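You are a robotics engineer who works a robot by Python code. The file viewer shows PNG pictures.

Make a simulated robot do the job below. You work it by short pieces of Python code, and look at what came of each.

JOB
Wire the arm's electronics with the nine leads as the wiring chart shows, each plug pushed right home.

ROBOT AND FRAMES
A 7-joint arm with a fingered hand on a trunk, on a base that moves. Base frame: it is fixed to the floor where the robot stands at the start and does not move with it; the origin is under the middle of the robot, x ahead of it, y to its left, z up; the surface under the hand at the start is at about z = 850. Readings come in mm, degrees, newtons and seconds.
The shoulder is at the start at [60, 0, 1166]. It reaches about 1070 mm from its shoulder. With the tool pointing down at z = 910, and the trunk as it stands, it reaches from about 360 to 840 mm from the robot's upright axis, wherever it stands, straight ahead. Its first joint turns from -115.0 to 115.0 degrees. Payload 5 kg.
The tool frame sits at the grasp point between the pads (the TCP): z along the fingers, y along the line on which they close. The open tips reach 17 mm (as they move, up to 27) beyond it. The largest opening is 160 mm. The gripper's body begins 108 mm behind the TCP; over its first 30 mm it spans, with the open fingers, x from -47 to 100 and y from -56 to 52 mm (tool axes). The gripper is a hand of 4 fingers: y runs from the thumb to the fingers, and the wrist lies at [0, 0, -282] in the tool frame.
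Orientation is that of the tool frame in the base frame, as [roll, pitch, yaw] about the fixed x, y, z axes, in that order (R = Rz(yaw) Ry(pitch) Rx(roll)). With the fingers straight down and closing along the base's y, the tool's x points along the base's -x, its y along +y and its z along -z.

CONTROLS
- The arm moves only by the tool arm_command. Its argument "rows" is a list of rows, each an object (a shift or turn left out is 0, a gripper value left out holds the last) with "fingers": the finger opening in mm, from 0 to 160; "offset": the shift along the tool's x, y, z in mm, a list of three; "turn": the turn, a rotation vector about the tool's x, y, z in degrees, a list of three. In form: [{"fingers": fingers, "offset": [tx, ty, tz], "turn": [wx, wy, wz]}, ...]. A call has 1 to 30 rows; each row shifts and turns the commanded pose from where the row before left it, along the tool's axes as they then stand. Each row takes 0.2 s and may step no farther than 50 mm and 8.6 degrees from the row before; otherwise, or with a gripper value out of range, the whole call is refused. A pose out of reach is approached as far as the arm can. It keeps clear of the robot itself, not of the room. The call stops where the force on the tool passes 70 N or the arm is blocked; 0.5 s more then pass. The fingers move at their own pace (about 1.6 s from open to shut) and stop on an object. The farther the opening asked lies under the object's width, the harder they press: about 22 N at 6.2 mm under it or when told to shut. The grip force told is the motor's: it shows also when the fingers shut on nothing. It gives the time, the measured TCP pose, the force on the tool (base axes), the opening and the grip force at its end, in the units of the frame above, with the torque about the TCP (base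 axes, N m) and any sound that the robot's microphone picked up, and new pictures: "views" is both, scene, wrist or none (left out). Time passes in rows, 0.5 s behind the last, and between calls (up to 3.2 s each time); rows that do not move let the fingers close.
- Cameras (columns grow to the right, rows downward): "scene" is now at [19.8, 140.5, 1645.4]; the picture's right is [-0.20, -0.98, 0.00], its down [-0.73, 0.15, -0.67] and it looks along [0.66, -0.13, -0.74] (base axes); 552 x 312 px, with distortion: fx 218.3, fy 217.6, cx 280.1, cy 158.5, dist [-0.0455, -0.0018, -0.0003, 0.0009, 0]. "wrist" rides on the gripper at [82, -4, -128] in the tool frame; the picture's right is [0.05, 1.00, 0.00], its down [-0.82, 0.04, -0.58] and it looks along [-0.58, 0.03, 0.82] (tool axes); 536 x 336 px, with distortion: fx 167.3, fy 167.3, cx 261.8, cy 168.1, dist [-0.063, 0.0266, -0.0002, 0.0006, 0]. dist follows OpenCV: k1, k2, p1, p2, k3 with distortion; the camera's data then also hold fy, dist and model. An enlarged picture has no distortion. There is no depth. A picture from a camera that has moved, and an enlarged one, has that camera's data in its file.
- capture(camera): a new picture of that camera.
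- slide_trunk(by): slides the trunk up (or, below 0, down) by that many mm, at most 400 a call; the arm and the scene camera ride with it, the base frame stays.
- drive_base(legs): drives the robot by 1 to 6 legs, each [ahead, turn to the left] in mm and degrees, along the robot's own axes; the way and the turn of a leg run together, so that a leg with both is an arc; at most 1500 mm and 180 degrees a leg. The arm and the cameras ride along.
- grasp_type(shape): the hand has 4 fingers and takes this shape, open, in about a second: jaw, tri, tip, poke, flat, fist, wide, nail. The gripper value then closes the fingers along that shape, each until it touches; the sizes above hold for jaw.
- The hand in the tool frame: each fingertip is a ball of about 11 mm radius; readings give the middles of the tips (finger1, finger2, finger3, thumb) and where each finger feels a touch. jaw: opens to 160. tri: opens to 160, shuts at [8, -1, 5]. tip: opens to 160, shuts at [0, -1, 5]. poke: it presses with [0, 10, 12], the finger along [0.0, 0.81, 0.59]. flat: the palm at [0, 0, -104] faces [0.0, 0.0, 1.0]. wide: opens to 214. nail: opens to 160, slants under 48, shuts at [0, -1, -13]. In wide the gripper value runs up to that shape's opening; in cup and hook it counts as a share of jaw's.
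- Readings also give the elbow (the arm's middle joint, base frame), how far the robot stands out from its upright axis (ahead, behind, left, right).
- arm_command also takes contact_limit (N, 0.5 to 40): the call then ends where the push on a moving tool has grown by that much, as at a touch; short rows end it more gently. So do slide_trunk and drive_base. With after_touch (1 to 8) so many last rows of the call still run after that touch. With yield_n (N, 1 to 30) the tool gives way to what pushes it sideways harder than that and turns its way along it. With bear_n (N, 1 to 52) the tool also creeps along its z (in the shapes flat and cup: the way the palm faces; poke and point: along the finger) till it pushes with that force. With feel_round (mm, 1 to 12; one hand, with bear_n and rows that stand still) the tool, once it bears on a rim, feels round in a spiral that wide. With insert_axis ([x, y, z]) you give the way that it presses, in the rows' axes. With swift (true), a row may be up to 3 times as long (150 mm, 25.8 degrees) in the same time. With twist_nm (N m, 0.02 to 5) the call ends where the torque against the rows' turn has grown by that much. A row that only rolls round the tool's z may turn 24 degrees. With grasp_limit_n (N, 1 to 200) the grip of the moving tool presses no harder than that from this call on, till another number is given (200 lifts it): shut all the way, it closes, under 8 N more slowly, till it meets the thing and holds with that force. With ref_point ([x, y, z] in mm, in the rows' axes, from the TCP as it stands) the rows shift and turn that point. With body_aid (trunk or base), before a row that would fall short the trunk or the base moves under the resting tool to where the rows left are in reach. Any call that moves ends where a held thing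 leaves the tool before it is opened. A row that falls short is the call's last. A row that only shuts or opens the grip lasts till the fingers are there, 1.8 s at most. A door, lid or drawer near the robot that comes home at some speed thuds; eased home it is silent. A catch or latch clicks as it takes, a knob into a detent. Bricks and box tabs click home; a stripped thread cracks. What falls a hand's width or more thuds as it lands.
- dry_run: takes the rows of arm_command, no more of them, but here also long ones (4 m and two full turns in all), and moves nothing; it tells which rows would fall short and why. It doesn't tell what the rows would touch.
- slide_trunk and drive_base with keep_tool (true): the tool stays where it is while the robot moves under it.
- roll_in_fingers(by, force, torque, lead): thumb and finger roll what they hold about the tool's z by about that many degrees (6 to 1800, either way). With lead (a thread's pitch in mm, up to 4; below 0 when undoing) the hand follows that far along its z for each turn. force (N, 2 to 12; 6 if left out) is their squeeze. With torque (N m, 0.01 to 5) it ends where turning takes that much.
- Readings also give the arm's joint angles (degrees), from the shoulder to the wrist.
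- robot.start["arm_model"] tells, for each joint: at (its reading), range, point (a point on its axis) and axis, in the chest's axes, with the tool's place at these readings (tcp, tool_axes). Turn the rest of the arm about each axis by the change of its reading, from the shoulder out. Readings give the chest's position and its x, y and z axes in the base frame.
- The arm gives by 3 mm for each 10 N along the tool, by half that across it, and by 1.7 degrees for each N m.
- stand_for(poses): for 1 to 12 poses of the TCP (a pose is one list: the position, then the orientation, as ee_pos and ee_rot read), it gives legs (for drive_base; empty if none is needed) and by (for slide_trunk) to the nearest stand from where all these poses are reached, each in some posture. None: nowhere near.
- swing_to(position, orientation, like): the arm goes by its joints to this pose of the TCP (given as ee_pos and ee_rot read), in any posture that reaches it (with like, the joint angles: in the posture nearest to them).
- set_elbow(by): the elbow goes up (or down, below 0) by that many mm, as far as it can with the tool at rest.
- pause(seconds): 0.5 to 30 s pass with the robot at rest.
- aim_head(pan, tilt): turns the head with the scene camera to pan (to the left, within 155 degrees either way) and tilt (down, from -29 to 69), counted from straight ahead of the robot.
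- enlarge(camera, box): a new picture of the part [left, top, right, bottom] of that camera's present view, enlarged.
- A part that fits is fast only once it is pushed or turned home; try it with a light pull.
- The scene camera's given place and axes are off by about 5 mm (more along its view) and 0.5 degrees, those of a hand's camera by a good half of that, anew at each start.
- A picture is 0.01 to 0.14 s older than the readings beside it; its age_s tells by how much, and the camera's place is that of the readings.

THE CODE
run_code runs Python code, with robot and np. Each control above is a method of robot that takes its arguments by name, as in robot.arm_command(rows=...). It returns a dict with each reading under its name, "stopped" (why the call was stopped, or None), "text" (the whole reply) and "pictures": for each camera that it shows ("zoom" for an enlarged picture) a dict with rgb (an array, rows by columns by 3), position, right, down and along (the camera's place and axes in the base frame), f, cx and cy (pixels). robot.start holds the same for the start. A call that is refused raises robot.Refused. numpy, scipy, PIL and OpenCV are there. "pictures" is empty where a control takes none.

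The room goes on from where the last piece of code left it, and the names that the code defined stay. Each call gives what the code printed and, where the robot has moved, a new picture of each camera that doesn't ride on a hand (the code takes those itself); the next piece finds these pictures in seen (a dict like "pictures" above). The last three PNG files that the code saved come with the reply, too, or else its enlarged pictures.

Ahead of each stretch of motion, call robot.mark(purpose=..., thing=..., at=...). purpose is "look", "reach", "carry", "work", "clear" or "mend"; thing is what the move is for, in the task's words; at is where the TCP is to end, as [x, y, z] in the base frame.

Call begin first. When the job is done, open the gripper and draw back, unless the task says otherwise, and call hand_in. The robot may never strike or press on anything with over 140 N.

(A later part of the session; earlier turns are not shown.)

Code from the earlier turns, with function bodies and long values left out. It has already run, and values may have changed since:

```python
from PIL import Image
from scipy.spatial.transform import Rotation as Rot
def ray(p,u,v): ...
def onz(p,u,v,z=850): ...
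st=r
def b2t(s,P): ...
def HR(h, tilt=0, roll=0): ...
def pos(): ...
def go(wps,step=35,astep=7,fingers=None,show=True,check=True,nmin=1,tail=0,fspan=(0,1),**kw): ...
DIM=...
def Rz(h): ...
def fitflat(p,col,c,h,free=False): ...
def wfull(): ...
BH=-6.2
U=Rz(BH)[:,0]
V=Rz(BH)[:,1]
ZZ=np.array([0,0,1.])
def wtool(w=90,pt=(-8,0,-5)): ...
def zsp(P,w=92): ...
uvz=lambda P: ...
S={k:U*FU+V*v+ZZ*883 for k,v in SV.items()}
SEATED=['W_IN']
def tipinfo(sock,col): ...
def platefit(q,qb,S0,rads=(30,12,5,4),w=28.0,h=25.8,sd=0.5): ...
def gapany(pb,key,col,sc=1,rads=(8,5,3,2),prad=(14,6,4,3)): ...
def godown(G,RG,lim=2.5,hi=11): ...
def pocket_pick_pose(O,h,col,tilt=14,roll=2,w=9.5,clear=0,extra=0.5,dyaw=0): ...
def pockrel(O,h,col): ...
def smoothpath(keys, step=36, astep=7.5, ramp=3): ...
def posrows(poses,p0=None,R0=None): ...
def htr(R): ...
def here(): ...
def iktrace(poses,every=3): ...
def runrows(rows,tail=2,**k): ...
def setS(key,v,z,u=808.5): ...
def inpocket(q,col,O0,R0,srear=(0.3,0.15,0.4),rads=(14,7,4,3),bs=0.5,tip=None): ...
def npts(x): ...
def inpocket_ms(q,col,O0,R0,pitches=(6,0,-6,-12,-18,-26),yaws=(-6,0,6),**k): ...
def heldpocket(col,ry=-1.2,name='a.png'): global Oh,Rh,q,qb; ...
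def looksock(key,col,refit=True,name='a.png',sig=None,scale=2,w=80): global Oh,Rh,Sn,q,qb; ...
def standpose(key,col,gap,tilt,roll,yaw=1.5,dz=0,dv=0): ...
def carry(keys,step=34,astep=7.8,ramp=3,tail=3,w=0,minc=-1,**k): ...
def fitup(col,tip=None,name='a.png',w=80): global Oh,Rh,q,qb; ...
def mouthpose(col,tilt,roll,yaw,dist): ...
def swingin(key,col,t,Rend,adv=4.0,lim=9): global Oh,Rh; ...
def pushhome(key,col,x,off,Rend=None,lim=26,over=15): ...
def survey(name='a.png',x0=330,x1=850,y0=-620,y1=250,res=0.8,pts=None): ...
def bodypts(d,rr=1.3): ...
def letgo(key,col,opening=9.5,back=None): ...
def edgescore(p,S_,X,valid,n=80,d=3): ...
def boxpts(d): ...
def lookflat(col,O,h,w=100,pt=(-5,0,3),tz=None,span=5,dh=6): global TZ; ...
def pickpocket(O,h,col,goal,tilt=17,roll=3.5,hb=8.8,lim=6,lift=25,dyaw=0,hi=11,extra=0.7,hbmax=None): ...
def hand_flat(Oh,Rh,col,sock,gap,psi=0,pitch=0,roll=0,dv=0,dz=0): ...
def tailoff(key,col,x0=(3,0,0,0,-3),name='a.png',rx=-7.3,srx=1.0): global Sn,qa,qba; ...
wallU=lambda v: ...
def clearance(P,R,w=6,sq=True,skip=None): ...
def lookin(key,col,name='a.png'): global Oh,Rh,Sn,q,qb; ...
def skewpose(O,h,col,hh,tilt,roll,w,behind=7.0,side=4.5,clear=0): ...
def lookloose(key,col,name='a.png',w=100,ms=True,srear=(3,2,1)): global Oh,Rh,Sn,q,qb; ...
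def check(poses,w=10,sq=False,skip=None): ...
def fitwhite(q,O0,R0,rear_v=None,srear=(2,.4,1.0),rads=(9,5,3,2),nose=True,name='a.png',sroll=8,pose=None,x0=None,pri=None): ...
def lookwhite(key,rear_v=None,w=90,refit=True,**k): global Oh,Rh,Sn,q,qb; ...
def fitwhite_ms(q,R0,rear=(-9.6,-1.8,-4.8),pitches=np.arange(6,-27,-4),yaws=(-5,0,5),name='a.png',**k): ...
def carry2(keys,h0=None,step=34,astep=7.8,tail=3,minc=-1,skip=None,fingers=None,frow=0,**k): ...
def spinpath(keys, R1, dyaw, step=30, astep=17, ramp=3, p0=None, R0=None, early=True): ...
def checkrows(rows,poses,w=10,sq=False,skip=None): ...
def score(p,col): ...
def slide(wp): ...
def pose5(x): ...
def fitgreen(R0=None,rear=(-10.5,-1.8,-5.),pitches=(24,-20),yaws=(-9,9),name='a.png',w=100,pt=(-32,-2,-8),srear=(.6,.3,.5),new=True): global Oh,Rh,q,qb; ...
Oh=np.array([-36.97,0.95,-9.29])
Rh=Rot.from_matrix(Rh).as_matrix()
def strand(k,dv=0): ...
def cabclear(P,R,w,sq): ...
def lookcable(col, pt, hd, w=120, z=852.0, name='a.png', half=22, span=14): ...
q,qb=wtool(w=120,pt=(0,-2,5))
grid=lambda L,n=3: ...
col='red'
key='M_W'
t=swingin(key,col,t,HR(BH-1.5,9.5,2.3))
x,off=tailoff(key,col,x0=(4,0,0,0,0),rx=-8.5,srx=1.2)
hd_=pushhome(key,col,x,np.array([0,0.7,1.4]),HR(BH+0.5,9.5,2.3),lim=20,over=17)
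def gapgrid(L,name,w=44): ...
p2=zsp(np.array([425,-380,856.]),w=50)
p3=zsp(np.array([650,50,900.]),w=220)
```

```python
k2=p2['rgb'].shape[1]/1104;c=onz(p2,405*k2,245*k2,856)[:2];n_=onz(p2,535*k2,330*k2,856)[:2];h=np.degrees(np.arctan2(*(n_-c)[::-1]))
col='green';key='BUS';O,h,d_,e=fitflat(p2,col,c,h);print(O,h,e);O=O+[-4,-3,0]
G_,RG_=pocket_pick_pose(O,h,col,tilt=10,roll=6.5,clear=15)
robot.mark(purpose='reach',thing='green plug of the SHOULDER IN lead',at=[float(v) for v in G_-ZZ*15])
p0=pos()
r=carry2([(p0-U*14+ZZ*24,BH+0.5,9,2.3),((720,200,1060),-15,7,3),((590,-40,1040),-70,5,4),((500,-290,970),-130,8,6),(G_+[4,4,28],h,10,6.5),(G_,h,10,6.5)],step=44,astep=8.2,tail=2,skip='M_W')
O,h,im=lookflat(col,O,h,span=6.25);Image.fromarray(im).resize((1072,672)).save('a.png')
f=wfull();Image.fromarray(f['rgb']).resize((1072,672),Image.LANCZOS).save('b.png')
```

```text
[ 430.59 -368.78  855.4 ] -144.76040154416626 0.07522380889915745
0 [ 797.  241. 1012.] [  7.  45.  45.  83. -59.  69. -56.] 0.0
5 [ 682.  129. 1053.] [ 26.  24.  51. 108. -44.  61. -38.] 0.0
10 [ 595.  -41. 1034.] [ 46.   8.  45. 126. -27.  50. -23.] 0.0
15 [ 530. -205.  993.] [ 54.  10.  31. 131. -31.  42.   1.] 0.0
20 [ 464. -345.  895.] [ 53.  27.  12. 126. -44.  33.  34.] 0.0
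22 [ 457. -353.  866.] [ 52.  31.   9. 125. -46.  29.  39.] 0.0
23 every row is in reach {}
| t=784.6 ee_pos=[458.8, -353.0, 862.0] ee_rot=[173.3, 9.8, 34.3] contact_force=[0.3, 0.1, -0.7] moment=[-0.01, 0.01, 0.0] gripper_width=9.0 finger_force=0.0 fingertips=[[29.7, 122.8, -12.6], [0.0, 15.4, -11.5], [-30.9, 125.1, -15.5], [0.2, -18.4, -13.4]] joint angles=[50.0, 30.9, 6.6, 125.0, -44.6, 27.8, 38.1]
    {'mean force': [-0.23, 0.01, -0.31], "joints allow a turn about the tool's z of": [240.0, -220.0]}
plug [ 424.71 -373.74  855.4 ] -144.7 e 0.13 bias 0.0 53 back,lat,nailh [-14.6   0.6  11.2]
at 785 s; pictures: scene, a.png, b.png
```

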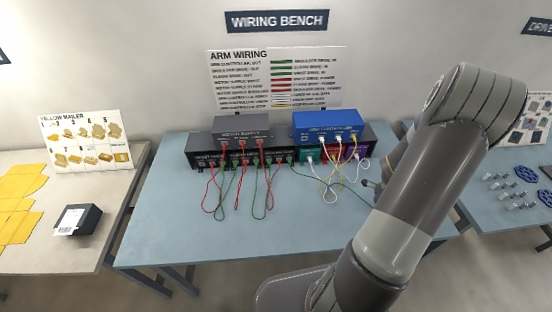

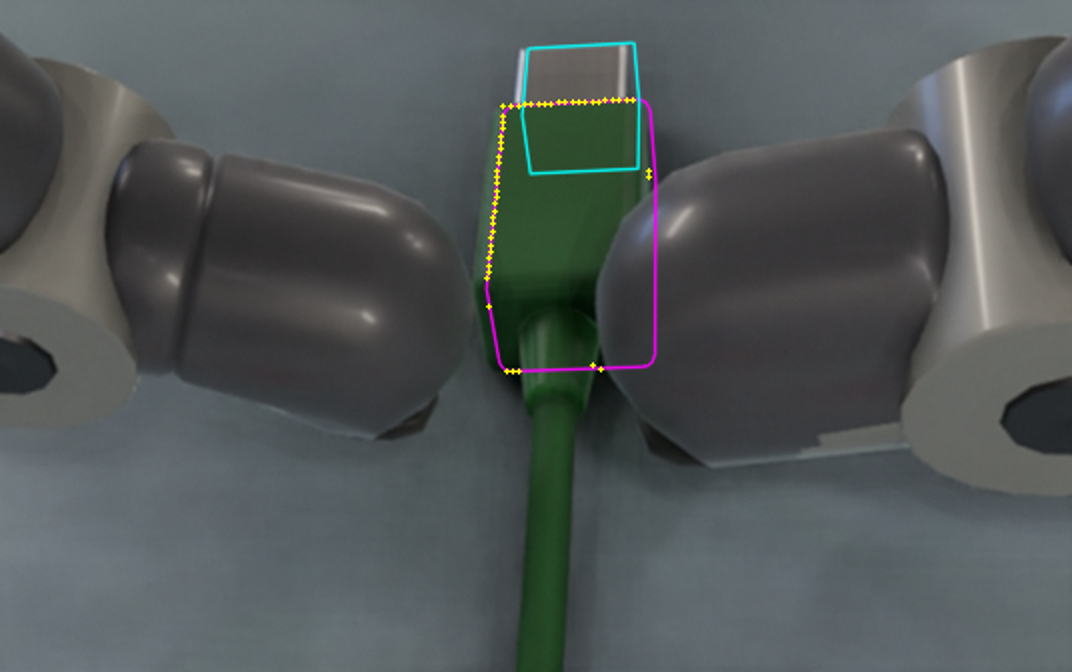

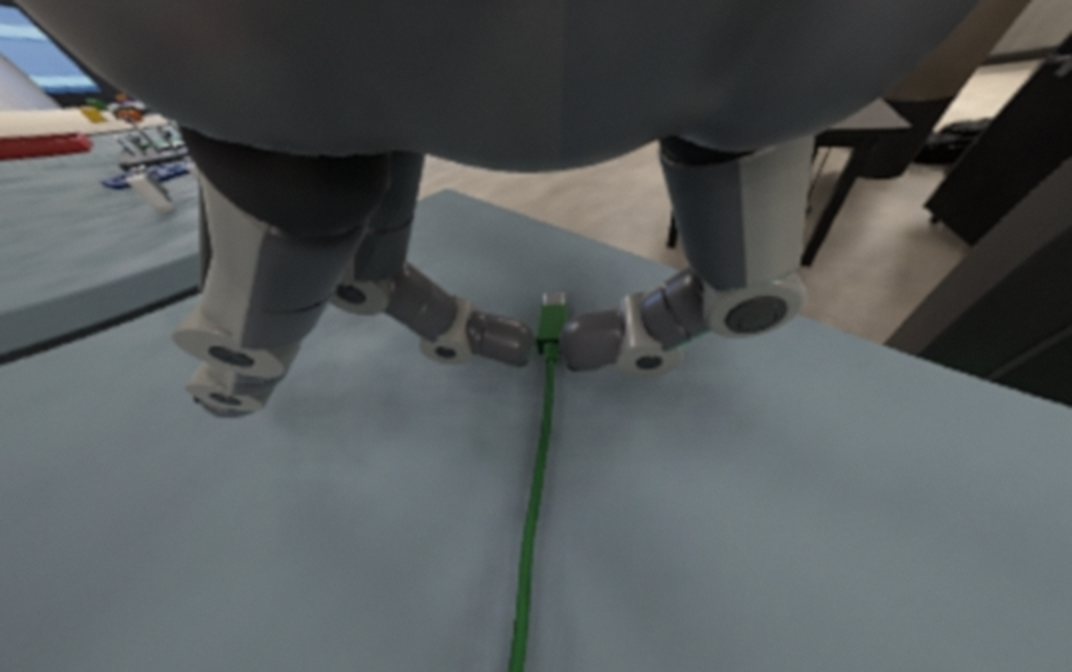

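```python
O=O+Rz(h)[:,1]*0.8
pickpocket(O,h,col,key,tilt=10,roll=6.5,hb=7.6,hbmax=11,lim=5,hi=9)
```

```text
| t=787.3 ee_pos=[456.6, -354.1, 852.0] ee_rot=[173.3, 9.9, 33.8] contact_force=[-0.3, 0.6, 0.6] moment=[0.05, 0.02, 0.0] gripper_width=9.5 finger_force=0.0 fingertips=[[29.7, 122.8, -12.6], [0.0, 15.4, -11.5], [-30.9, 125.1, -15.5], [1.0, -17.6, -14.0]] joint angles=[49.3, 32.4, 5.4, 124.8, -45.0, 26.2, 39.7]
    {'stopped': "stopped in row 5: the force on the tool changed by as much as was asked; the commanded pose now lies on the row's line, as far along as the tool got", 'touch': [None, None, None, [8.1, -18.9, -1.5]], "joints allow a turn about the tool's z of": [240.0, -230.0], 'stopped in row 5': "the force on the tool changed by as much as was asked; the commanded pose now lies on the row's line, as far along as the tool got"}
[None, None, None, array([ 452.6, -334. ,  849.9])]
plug [ 424.33 -374.04  855.18] -144.4 e 0.15 bias -1.5 69 back,lat,nailh [-11.9   0.5  -0.2]
rel [-11.9   0.5   9.6] hb now 8.9 touch z 849.8 nail z 850.4
| t=788.3 ee_pos=[455.1, -354.3, 850.9] ee_rot=[173.3, 9.9, 33.7] contact_force=[-0.5, -0.3, 0.8] moment=[0.0, 0.01, 0.0] gripper_width=0.0 finger_force=4.6 fingertips=[[29.8, 121.5, -12.7], [0.2, 9.9, -11.5], [-30.5, 121.9, -13.2], [-0.2, -12.2, -14.0]] joint angles=[49.3, 32.4, 5.3, 124.9, -45.0, 26.1, 39.7]
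    {'touch': [None, [-2.8, 2.1, -5.2], None, [-2.4, -2.7, -5.4]], "joints allow a turn about the tool's z of": [240.0, -230.0]}
| t=789.6 ee_pos=[455.1, -356.6, 875.8] ee_rot=[173.3, 9.9, 33.8] contact_force=[-0.2, 0.6, -0.1] moment=[0.0, -0.01, 0.02] gripper_width=0.0 finger_force=4.7 fingertips=[[29.7, 103.2, 0.7], [0.0, 8.6, -11.2], [-29.3, 99.9, 2.7], [-0.2, -12.2, -14.0]] joint angles=[51.3, 29.1, 7.3, 125.1, -43.1, 29.5, 35.4]
    {'touch': [None, [-4.4, 2.1, -3.8], None, [-3.4, -3.7, -6.4]], "joints allow a turn about the tool's z of": [250.0, -220.0]}
bench rear [-10.5  -1.6  -2.3] held rear [-11.1  -1.8  -2. ] [ 0.6 -0.6 -0.3  0.6 -7.8  1.5] 0.35 -0.9 56 level tilt 2.6
at 790 s; pictures: scene, b.png, a.png
```

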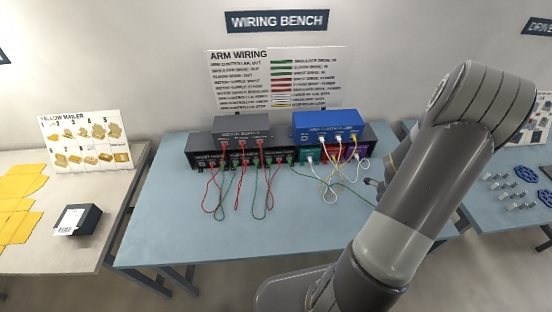

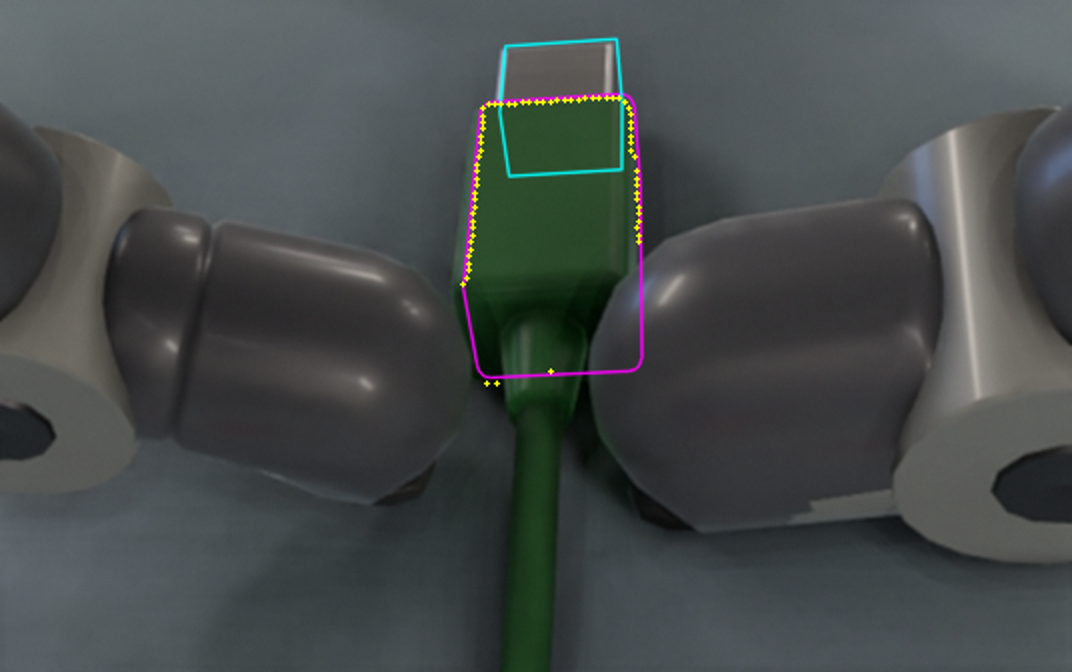

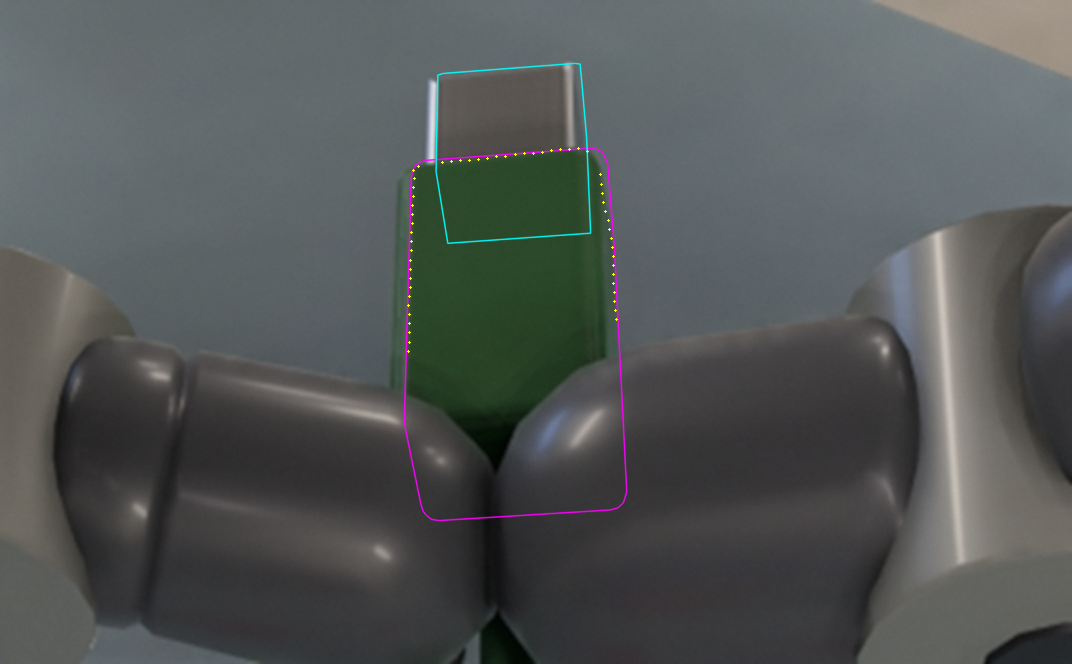

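```python
Pst,Rst=standpose(key,col,20,7,6.5,dz=-4)
p0=pos()
r=carry2([(p0+[14,14,55],-135,8,6.5),((530,-230,1005),-85,6,6.5),((620,-110,1025),-30,6,6.5),(Pst-U*45+ZZ*6,BH+0.5,7,6.5),(Pst,BH+1.5,7,6.5)],step=30,astep=7,tail=3)
im=fitgreen(Rh,rear=(-10.3,-1.6,-3.5),pitches=(10,-22),yaws=(-9,9),name='a.png',w=100,srear=(.6,.3,.8))
Sn,n,e=platefit(q,qb,S[key]);print(uvz(Sn),n,e);t=tipinfo(Sn,col)
f=wfull();Image.fromarray(f['rgb']).resize((1072,672),Image.LANCZOS).save('b.png')
```

```text
0 [ 457. -353.  882.] [ 52.  28.   8. 126. -43.  30.  34.] 0.0
5 [ 492. -300.  957.] [ 62.  16.  25. 129. -35.  35.   1.] 0.0
10 [ 536. -225. 1000.] [ 68.  10.  40. 130. -24.  39. -35.] 0.0
15 [ 590. -151. 1018.] [ 68.  13.  50. 126. -23.  44. -63.] 0.0
20 [ 663. -101. 1012.] [ 60.  26.  54. 115. -35.  50. -84.] 0.0
24 [ 730. -100.  999.] [ 52.  37.  50. 103. -43.  57. -91.] 0.0
25 every row is in reach {}
| t=795.3 ee_pos=[728.6, -100.9, 1003.2] ee_rot=[173.3, 7.3, 174.5] contact_force=[-0.1, -0.5, 0.5] moment=[0.03, -0.03, 0.02] gripper_width=0.0 finger_force=4.9 fingertips=[[29.7, 103.2, 0.7], [0.0, 8.6, -11.2], [-29.3, 99.9, 2.7], [-0.2, -12.2, -14.0]] joint angles=[52.5, 35.8, 50.5, 103.0, -41.6, 56.4, -92.2]
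    {'mean force': [-0.07, -0.45, -0.13], 'touch': [None, [-4.4, 3.0, -4.5], None, [-2.9, -3.0, -5.8]], "joints allow a turn about the tool's z of": [360.0, -90.0]}
rear [-9.8 -1.3 -3.6] [-0.4  0.3  0.1 -4.8 -0.9  0.2] 0.3 0.2 61 level tilt 1.7 roll -4.1 pitch -5.9
[ 805.8  -20.6 1008.7] 61 0.09262480853959075
tip u,v,z [-21.8   0.6   1.6] yaw,pitch,roll [ 4.1 -5.9 -4.1] F [-0.  -0.5  0.5]
at 795 s; pictures: scene, a.png, b.png
```

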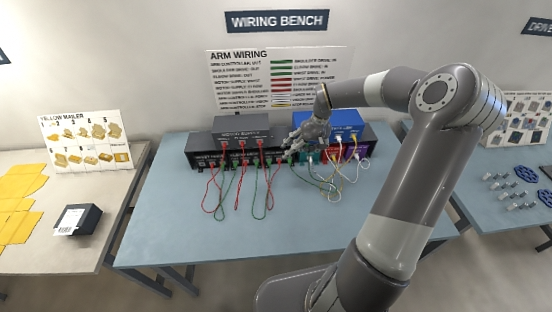

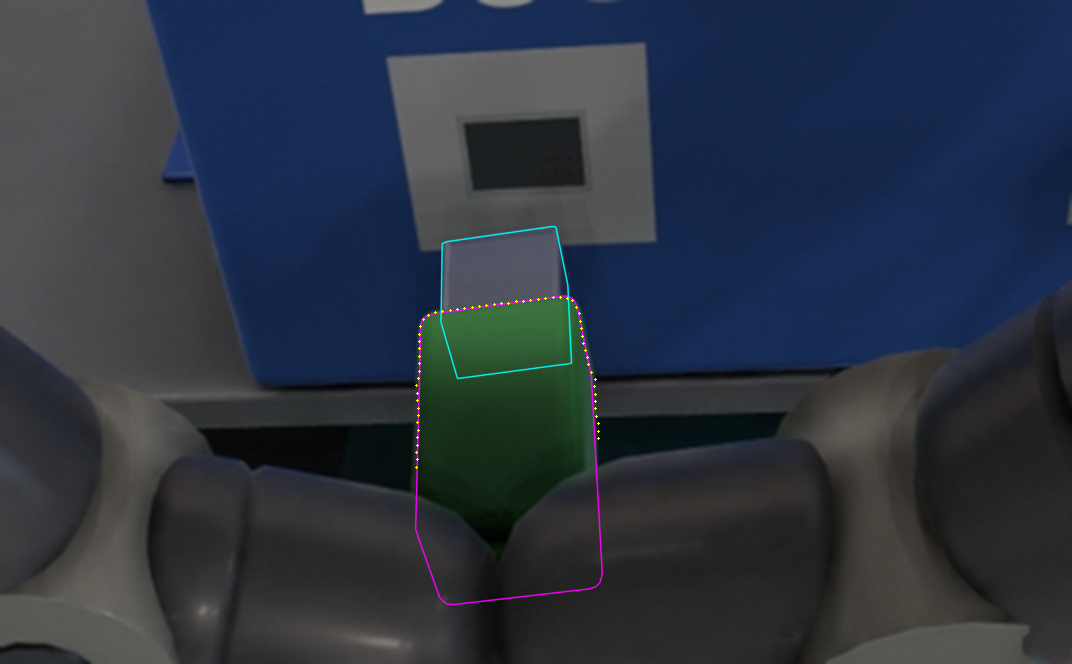

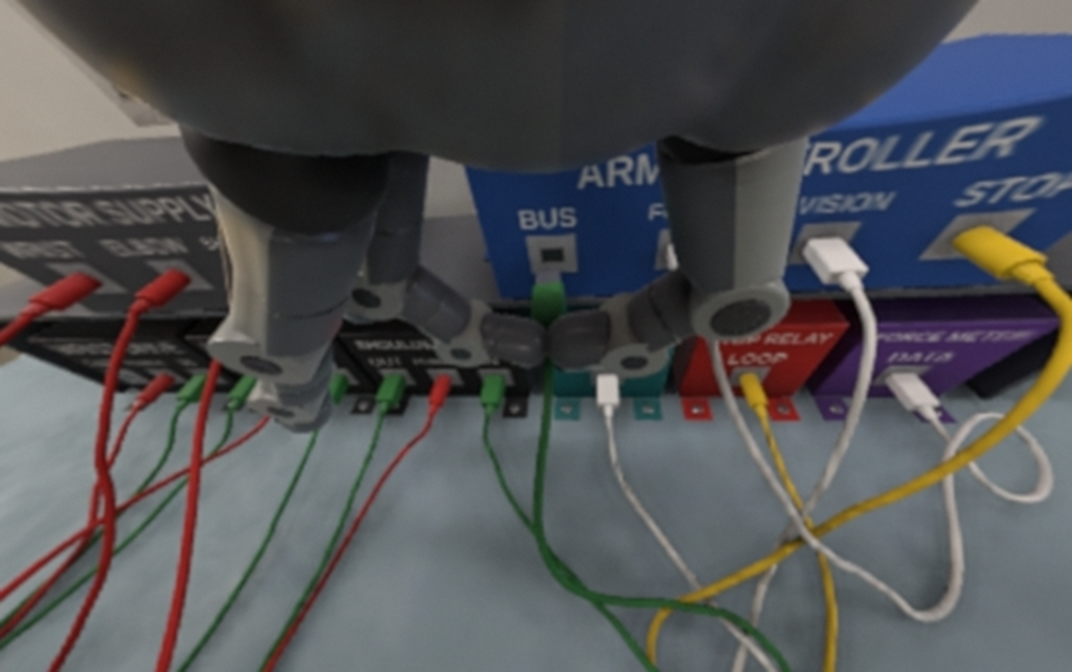

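```python
P_,R_=hand_flat(Oh,Rh,col,Sn,3,psi=0.5,pitch=-4,roll=0);print(htr(R_),clearance(P_,R_,0,'now'),clearance(P_+U*15+ZZ*2,R_,0,'now'))
robot.mark(purpose='work',thing='green plug into CONTROLLER BUS',at=[float(v) for v in P_+U*15])
r=go([(P_-U*6,R_),(P_,R_)],step=4.5,astep=2.5,tail=1,contact_limit=4,check=False)
im=fitgreen(Rh,rear=Oh-Rh[:,0]*27.5,pitches=(6,-10),yaws=(-4.5,4.5),name='a.png',w=100,srear=(.4,.2,.4))
Sn,n,e=platefit(q,qb,Sn);print(uvz(Sn),n,e);t=tipinfo(Sn,col)
q2,qb2=wtool(w=50,pt=tuple(Oh+Rh[:,0]*6));Image.fromarray(qb2['rgb']).resize((1072,672),Image.LANCZOS).save('b.png')
```

```text
(np.float64(-8.220211729359661), np.float64(5.165287104130504), np.float64(10.761871344553189)) {} {}
| t=796.9 ee_pos=[747.1, -99.0, 1002.6] ee_rot=[169.1, 4.9, 170.8] contact_force=[0.2, -0.5, -0.7] moment=[-0.02, -0.07, -0.03] gripper_width=0.0 finger_force=4.6 fingertips=[[29.7, 103.2, 0.7], [0.0, 8.6, -11.2], [-29.3, 99.9, 2.7], [-0.2, -12.2, -14.0]] joint angles=[51.3, 39.9, 50.0, 97.1, -40.0, 60.9, -93.5]
    {'touch': [None, [-4.7, 1.9, -3.7], None, [-3.7, -2.5, -5.9]], "joints allow a turn about the tool's z of": [360.0, -90.0]}
rear [-10.2  -1.1  -3.9] [0.4 0.2 0.4 5.7 1.8 0.7] 0.7 -0.1 61 level tilt 3.6 roll 5.9 pitch -1.9
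[ 804.7  -19.9 1009.9] 61 0.08683901179130629
tip u,v,z [-3.   1.3 -1.1] yaw,pitch,roll [ 1.2 -1.9  5.9] F [ 0.3 -0.5 -0.7]
at 797 s; pictures: scene, a.png, b.png
```

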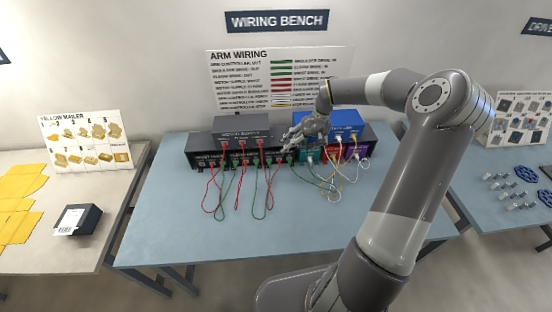

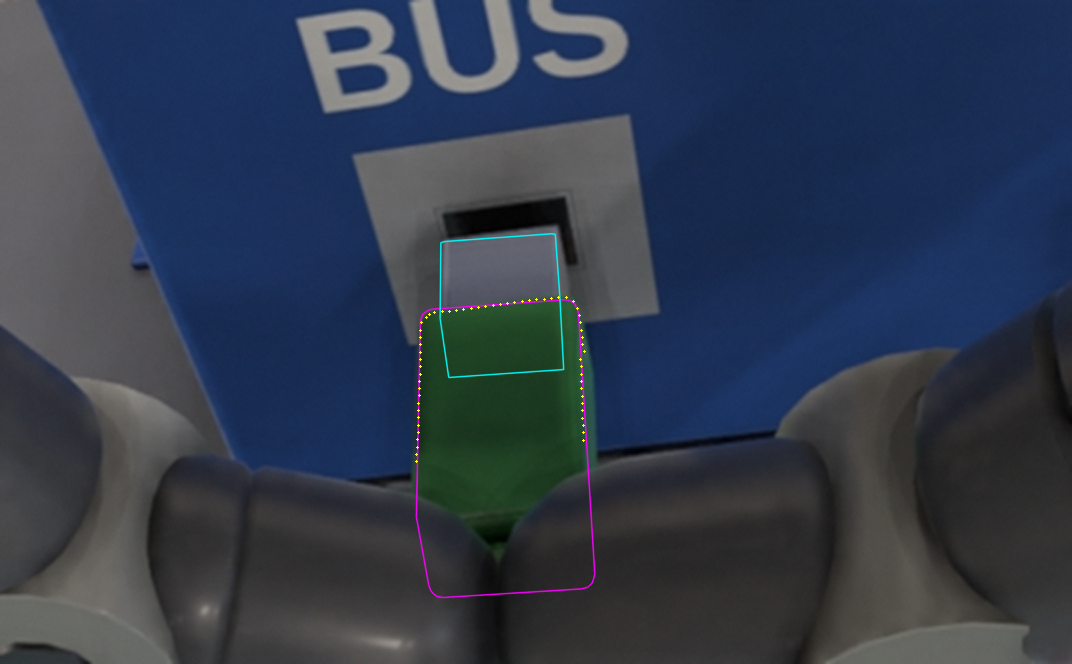

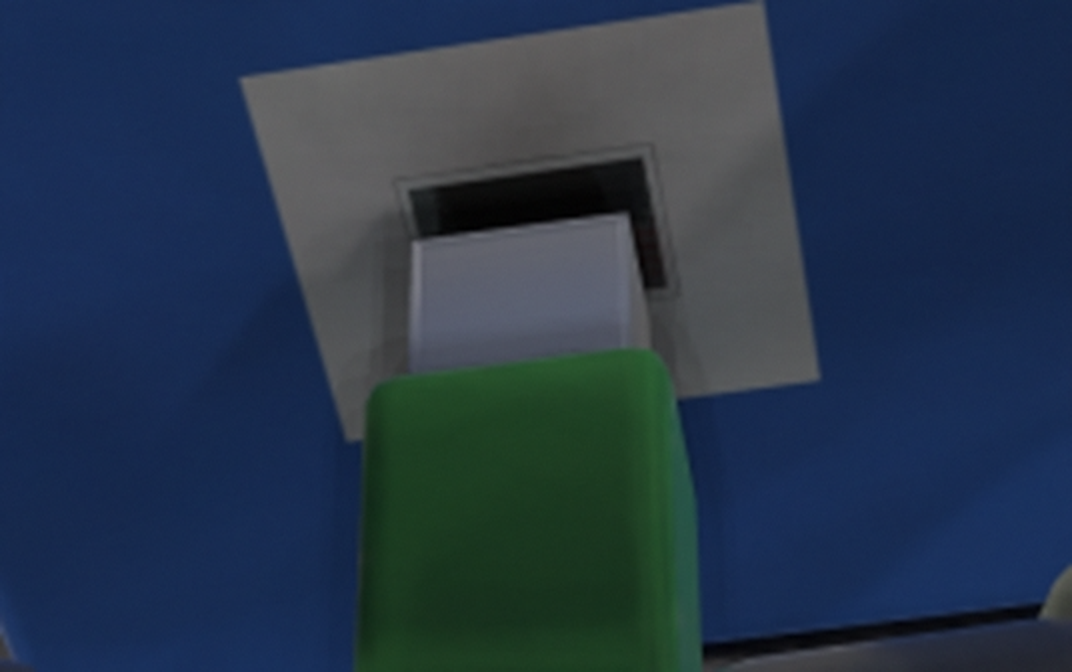

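```python
kk=qb2['rgb'].shape[1]/1072
def onU(p,u,v,uu):
    o,d=ray(p,u,v);return o+d*((Sn-o)@U+uu)/(d@U)
for uu in (-2,-3,-4):
    a=onU(qb2,413*kk,241*kk,uu)-Sn;b=onU(qb2,628*kk,213*kk,uu)-Sn;print(uu,uvz(a),uvz(b),np.linalg.norm(a-b).round(2))
print('slot',[uvz(onU(qb2,u*kk,v*kk,0)-Sn) for u,v in [(408,190),(642,157),(668,289)]])
R0_=Rh@Rot.from_euler('xyz',[-5.7,-1.8,-0.7],degrees=True).as_matrix()
Oh=np.array([-9.8,-1.3,-3.6])+R0_[:,0]*27.5;Rh=R0_;t=tipinfo(Sn,col)
```

```text
-2 [-2.   6.8  2. ] [-2.  -5.1  1.8] 11.87
-3 [-3.   6.6  2.7] [-3.  -5.2  2.6] 11.79
-4 [-4.   6.4  3.5] [-4.  -5.3  3.4] 11.71
slot [array([-0. ,  6.7,  3.9]), array([-0. , -6.2,  3.9]), array([-0. , -6.2, -5.4])]
tip u,v,z [-3.5  0.6 -0.3] yaw,pitch,roll [ 0.3 -3.6  0.2] F [ 0.3 -0.5 -0.7]
at 797 s; pictures: none, as the robot has not moved
```

```python
p0=pos()
r=go([(p0+U*4.5-V*0.35+ZZ*0.35,None),(p0+U*7.5-V*0.3+ZZ*1.9,None)],step=2,check=False,contact_limit=6,tail=2)
x,off=tailoff(key,col,x0=(3,0,0,0,-1),rx=-9.5,srx=1.0)
q2,qb2=wtool(w=50,pt=tuple(Oh+Rh[:,0]*3));Image.fromarray(qb2['rgb']).resize((1072,672),Image.LANCZOS).save('b.png')
```

```text
| t=798.5 ee_pos=[754.3, -100.6, 1004.5] ee_rot=[169.1, 4.8, 170.8] contact_force=[-3.6, 0.2, 0.1] moment=[0.01, 0.01, -0.04] gripper_width=0.0 finger_force=5.0 fingertips=[[29.7, 103.2, 0.7], [0.0, 8.6, -11.2], [-29.3, 99.9, 2.7], [-0.2, -12.2, -14.0]] joint angles=[50.5, 40.6, 49.5, 95.4, -40.4, 62.1, -94.0]
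    {'mean force': [-3.72, 0.17, -0.57], 'touch': [None, [-3.8, 2.1, -3.4], None, [-3.8, -1.9, -5.2]], "joints allow a turn about the tool's z of": [360.0, -90.0]}
socket [ 806.7  -20.4 1009.6] 61 0.05
depth,v,z,yaw,pitch,roll [ 3.2  0.  -0.   0.6 -4.  -0.4] 0.17 58 rear tool [-9.2 -1.2 -2.5] tail off [-36.1  -0.4  -2.5] balls [-45.9  -2.5   6.5]
at 799 s; pictures: scene, a.png, b.png
```

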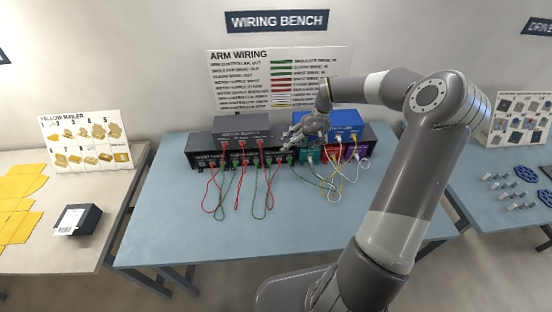

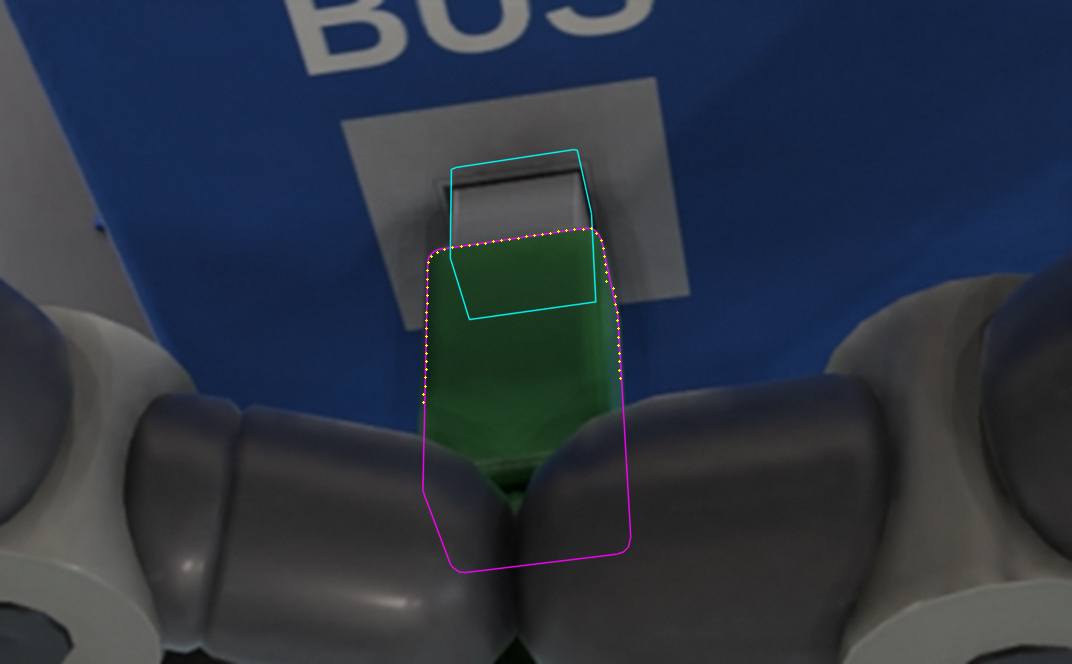

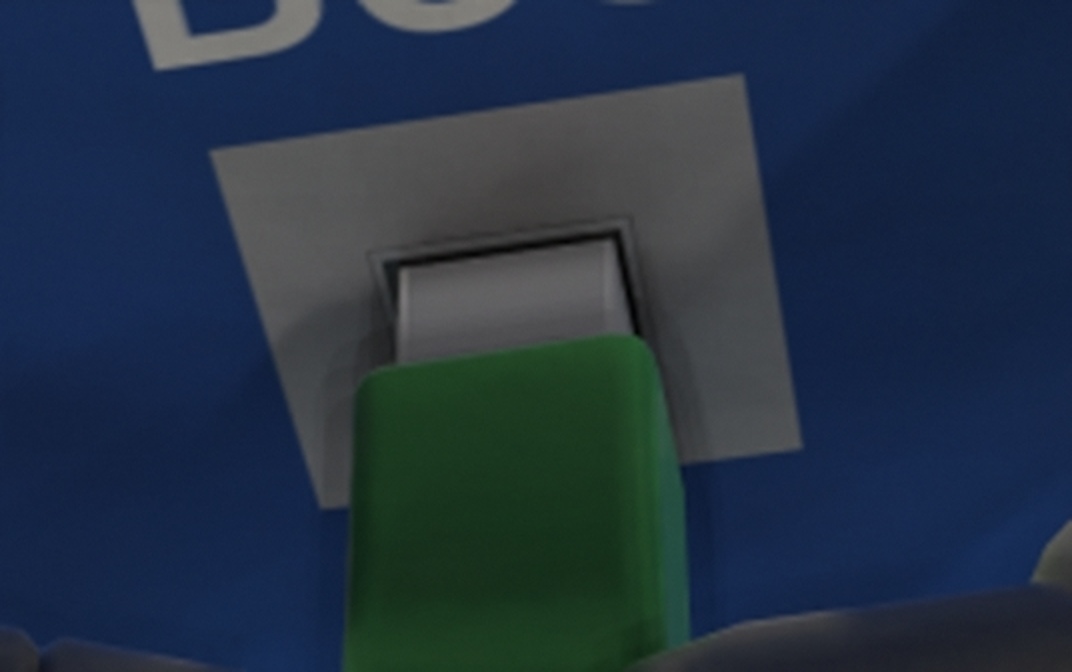

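```python
Rend=HR(BH-0.5,6.5,10.5);print(clearance(pos()+U*10,Rend,0,'now'))
hd_=pushhome(key,col,x,np.array([0,-0.5,-1.7]),Rend,lim=19,over=16);print(hd_)
```

```text
{}
| t=802.1 ee_pos=[765.2, -101.1, 1006.0] ee_rot=[169.0, 6.3, 171.8] contact_force=[-8.0, 0.6, 0.4] moment=[0.02, -0.03, -0.04] gripper_width=0.0 finger_force=4.8 fingertips=[[29.7, 103.2, 0.7], [0.2, 10.1, -11.1], [-29.3, 99.9, 2.7], [-0.3, -13.4, -12.8]] joint angles=[50.0, 41.1, 49.5, 94.4, -40.6, 61.0, -94.6]
    {'stopped': "stopped in row 15: the force on the tool changed by as much as was asked; the commanded pose now lies on the row's line, as far along as the tool got", 'touch': [None, [-5.5, 4.4, -4.6], None, [-5.9, -4.7, -6.8]], "joints allow a turn about the tool's z of": [360.0, -90.0], 'heard': 'snap', 'stopped in row 15': "the force on the tool changed by as much as was asked; the commanded pose now lies on the row's line, as far along as the tool got"}
socket [ 805.4  -20.7 1009.4] 61 0.08
seat: gap 0.2 yaw -0.2 pitch -0.0 dv 0.1 roll -0.9 e 0.17 54
[None, array([ 776.4,  -14.7, 1011.3]), None, array([ 776.5,  -24.1, 1011.8])] balls [-35.2  -1.6   8. ]
snap
at 802 s; pictures: scene, b.png
```

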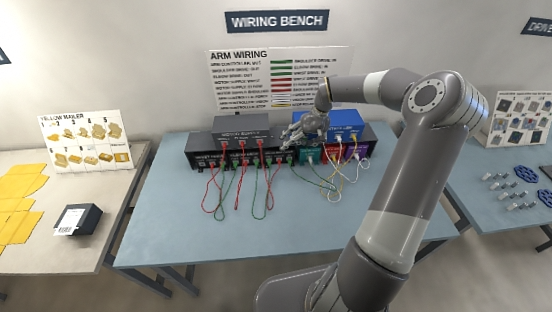

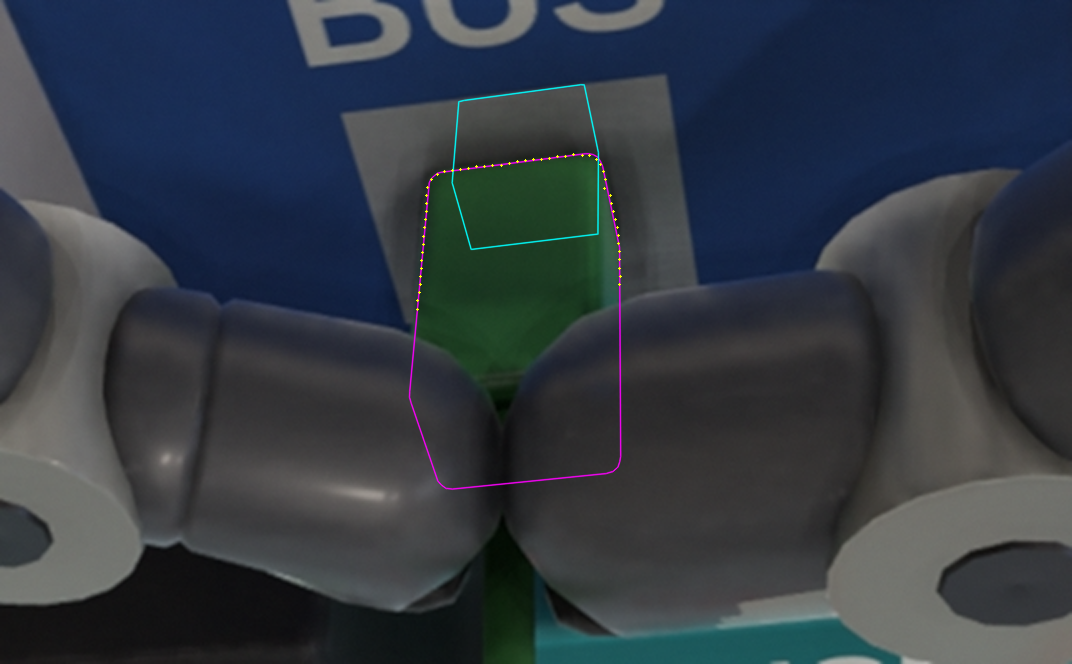

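```python
letgo(key,col,back=5.6);SEATED.append('BUS')
gapgrid([('BUS','green'),('VISION','white'),('STOP','yellow'),('S_IN','green'),('V_DATA','white'),('LOOP','yellow'),('F_DATA','white'),('S_PWR','red'),('M_E','red')],'a.png')
```

```text
pull 0.4 N None
BUS plate [ 806.5  -21.2 1009.5] 61 gap -0.1 yaw -0.9 pitch -0.7 dv 0.1 0.46 84
VISION plate [ 805.6 -170.  1096.5] 0 gap 1.0 yaw 0.0 pitch 0.0 dv 0.0 9 0
STOP plate [ 804.5 -238.3 1009.8] 20 gap 0.2 yaw -1.8 pitch -0.1 dv 0.1 0.26 49
S_IN plate [806.4  41.2 886.8] 61 gap 0.9 yaw 0.9 pitch 0.9 dv 0.3 0.76 111
V_DATA plate [806.  -55.6 886.6] 61 gap 0.7 yaw -0.7 pitch 1.0 dv 0.3 0.42 110
LOOP plate [ 805.8 -169.4  886. ] 58 gap 0.5 yaw -0.4 pitch 0.3 dv 0.1 0.4 108
F_DATA plate [ 803.9 -280.7  888.1] 43 gap 0.2 yaw -1.3 pitch 0.2 dv 0.1 0.14 78
S_PWR plate [808.   89.9 884.7] 61 gap 1.2 yaw -1.5 pitch 0.4 dv 0.2 0.29 109
M_E plate [ 808.6  249.6 1009.2] 31 gap 0.8 yaw 4.2 pitch -0.7 dv -0.5 0.19 81
at 804 s; pictures: scene, a.png
```

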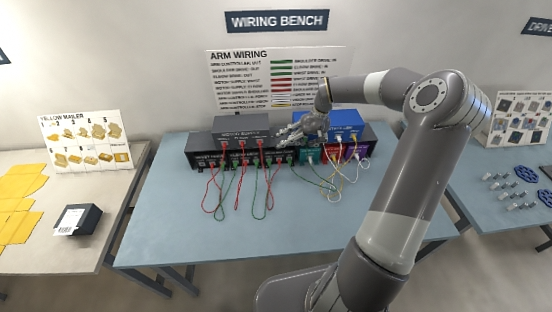

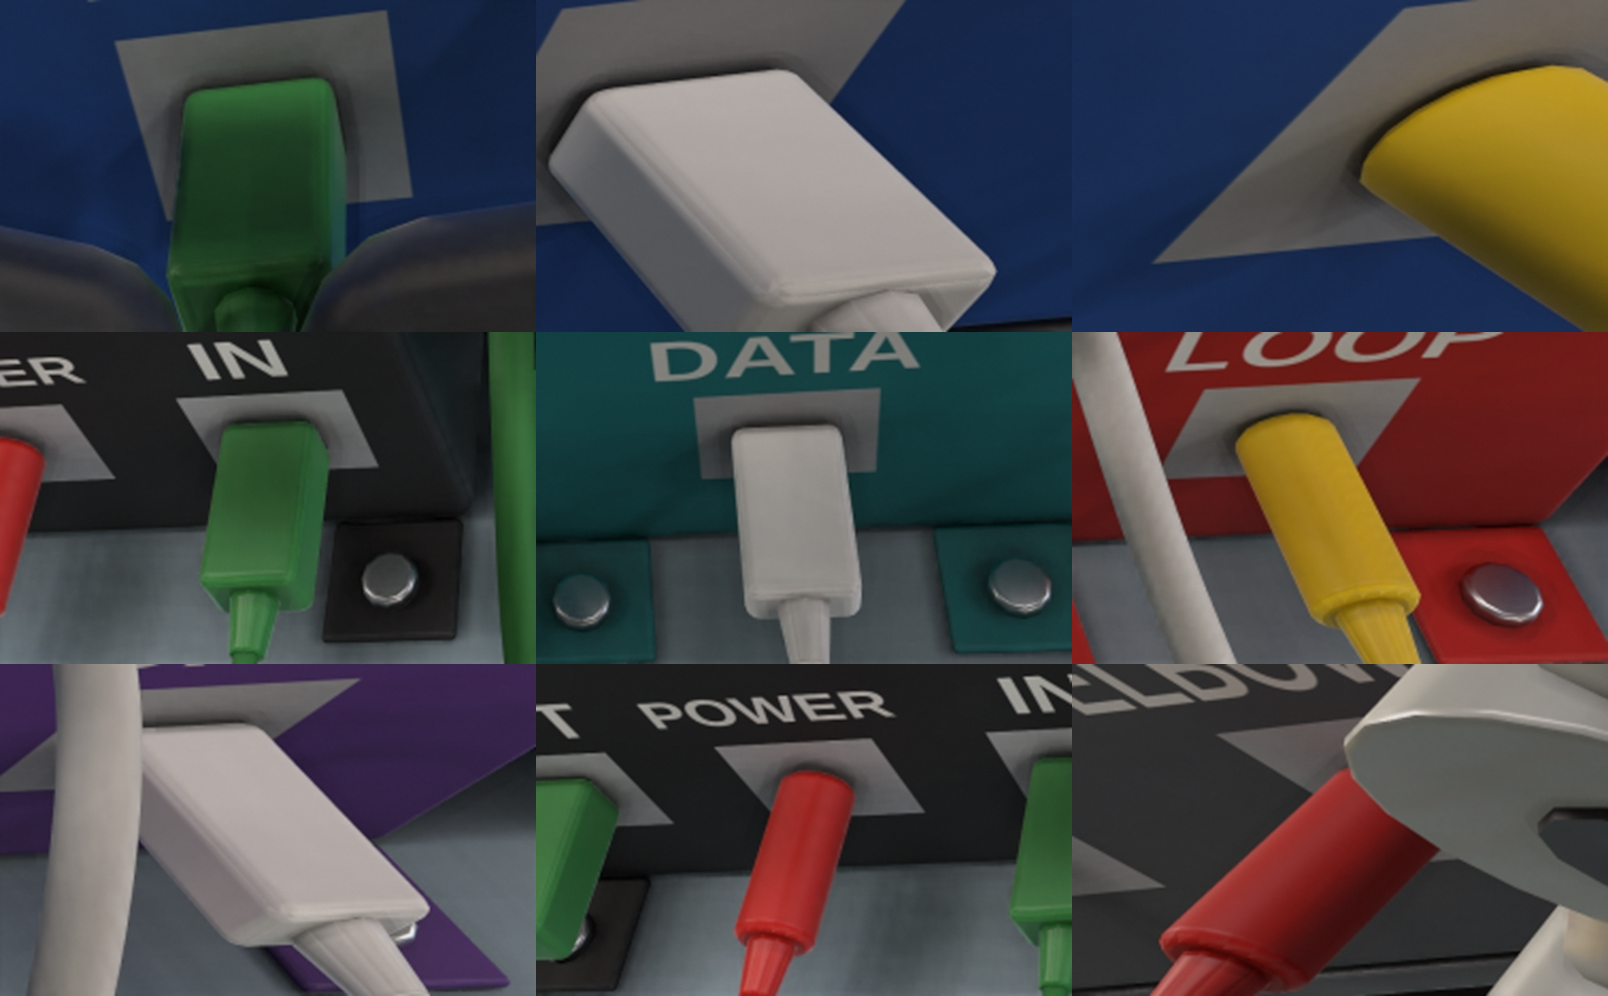

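```python
gapgrid([('S_OUT','green'),('E_IN','green'),('E_PWR','red'),('E_OUT','green'),('W_IN','green'),('W_PWR','red'),('M_W','red'),('M_S','red'),('FORCE','white')],'a.png',w=40)
f=wfull();Image.fromarray(f['rgb']).resize((1072,672),Image.LANCZOS).save('b.png')
print(DIM)
```

```text
S_OUT plate [808.3 138.1 884.5] 54 gap 0.6 yaw 1.0 pitch 0.4 dv 0.2 0.44 109
E_IN plate [808.3 198.4 885.1] 53 gap 1.1 yaw 4.1 pitch -0.4 dv -0.1 0.55 110
E_PWR plate [808.3 245.8 885.5] 54 gap 0.0 yaw -3.2 pitch 1.0 dv 0.8 0.37 110
E_OUT plate [808.8 294.5 885.1] 51 gap 0.5 yaw 1.2 pitch -0.2 dv 0.2 0.46 111
W_IN plate [808.8 354.5 885.7] 41 gap 1.2 yaw 3.4 pitch -1.1 dv -0.2 0.43 90
W_PWR plate [808.8 401.6 886. ] 52 gap 0.9 yaw 4.3 pitch -0.9 dv -0.0 0.52 110
M_W plate [ 808.8  324.1 1009.5] 51 gap 1.2 yaw 6.0 pitch -2.3 dv -0.7 0.41 107
M_S plate [ 808.6  171.1 1011.8] 0 gap 1.0 yaw 0.0 pitch 0.0 dv 0.0 9 0
FORCE plate [ 805.4  -95.5 1010. ] 10 gap 1.5 yaw 1.6 pitch 0.1 dv -0.1 0.67 7
{'green': {'L': 27.5, 'W': 15.4, 'H': 12.2, 'n': 11.9, 'nw': 11.7, 'nh': 8.1, 'round': False, 'taper': 0.6, 'cham': 0.4}, 'white': {'L': 27.7, 'W': 16.3, 'H': 9.3, 'n': 8.8, 'nw': 11.4, 'nh': 5.5, 'round': False, 'taper': 1.8, 'cham': 1.0, 'slab': False}, 'red': {'L': 27.8, 'W': 12.8, 'H': 12.8, 'n': 9.2, 'nw': 5.5, 'nh': 5.5, 'round': True, 'taper': 1.8, 'cham': 1.2}, 'yellow': {'L': 27.4, 'W': 12.8, 'H': 12.8, 'n': 13.0, 'nw': 3.3, 'nh': 3.3, 'round': True, 'taper': 1.5, 'cham': 0.8}, 'green_s': {'L': 27.5, 'W': 12.2, 'H': 15.4, 'n': 14.2, 'nw': 8.1, 'nh': 11.7, 'round': False, 'taper': 3.5, 'cham': 1.9}}
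at 804 s; pictures: a.png, b.png
```

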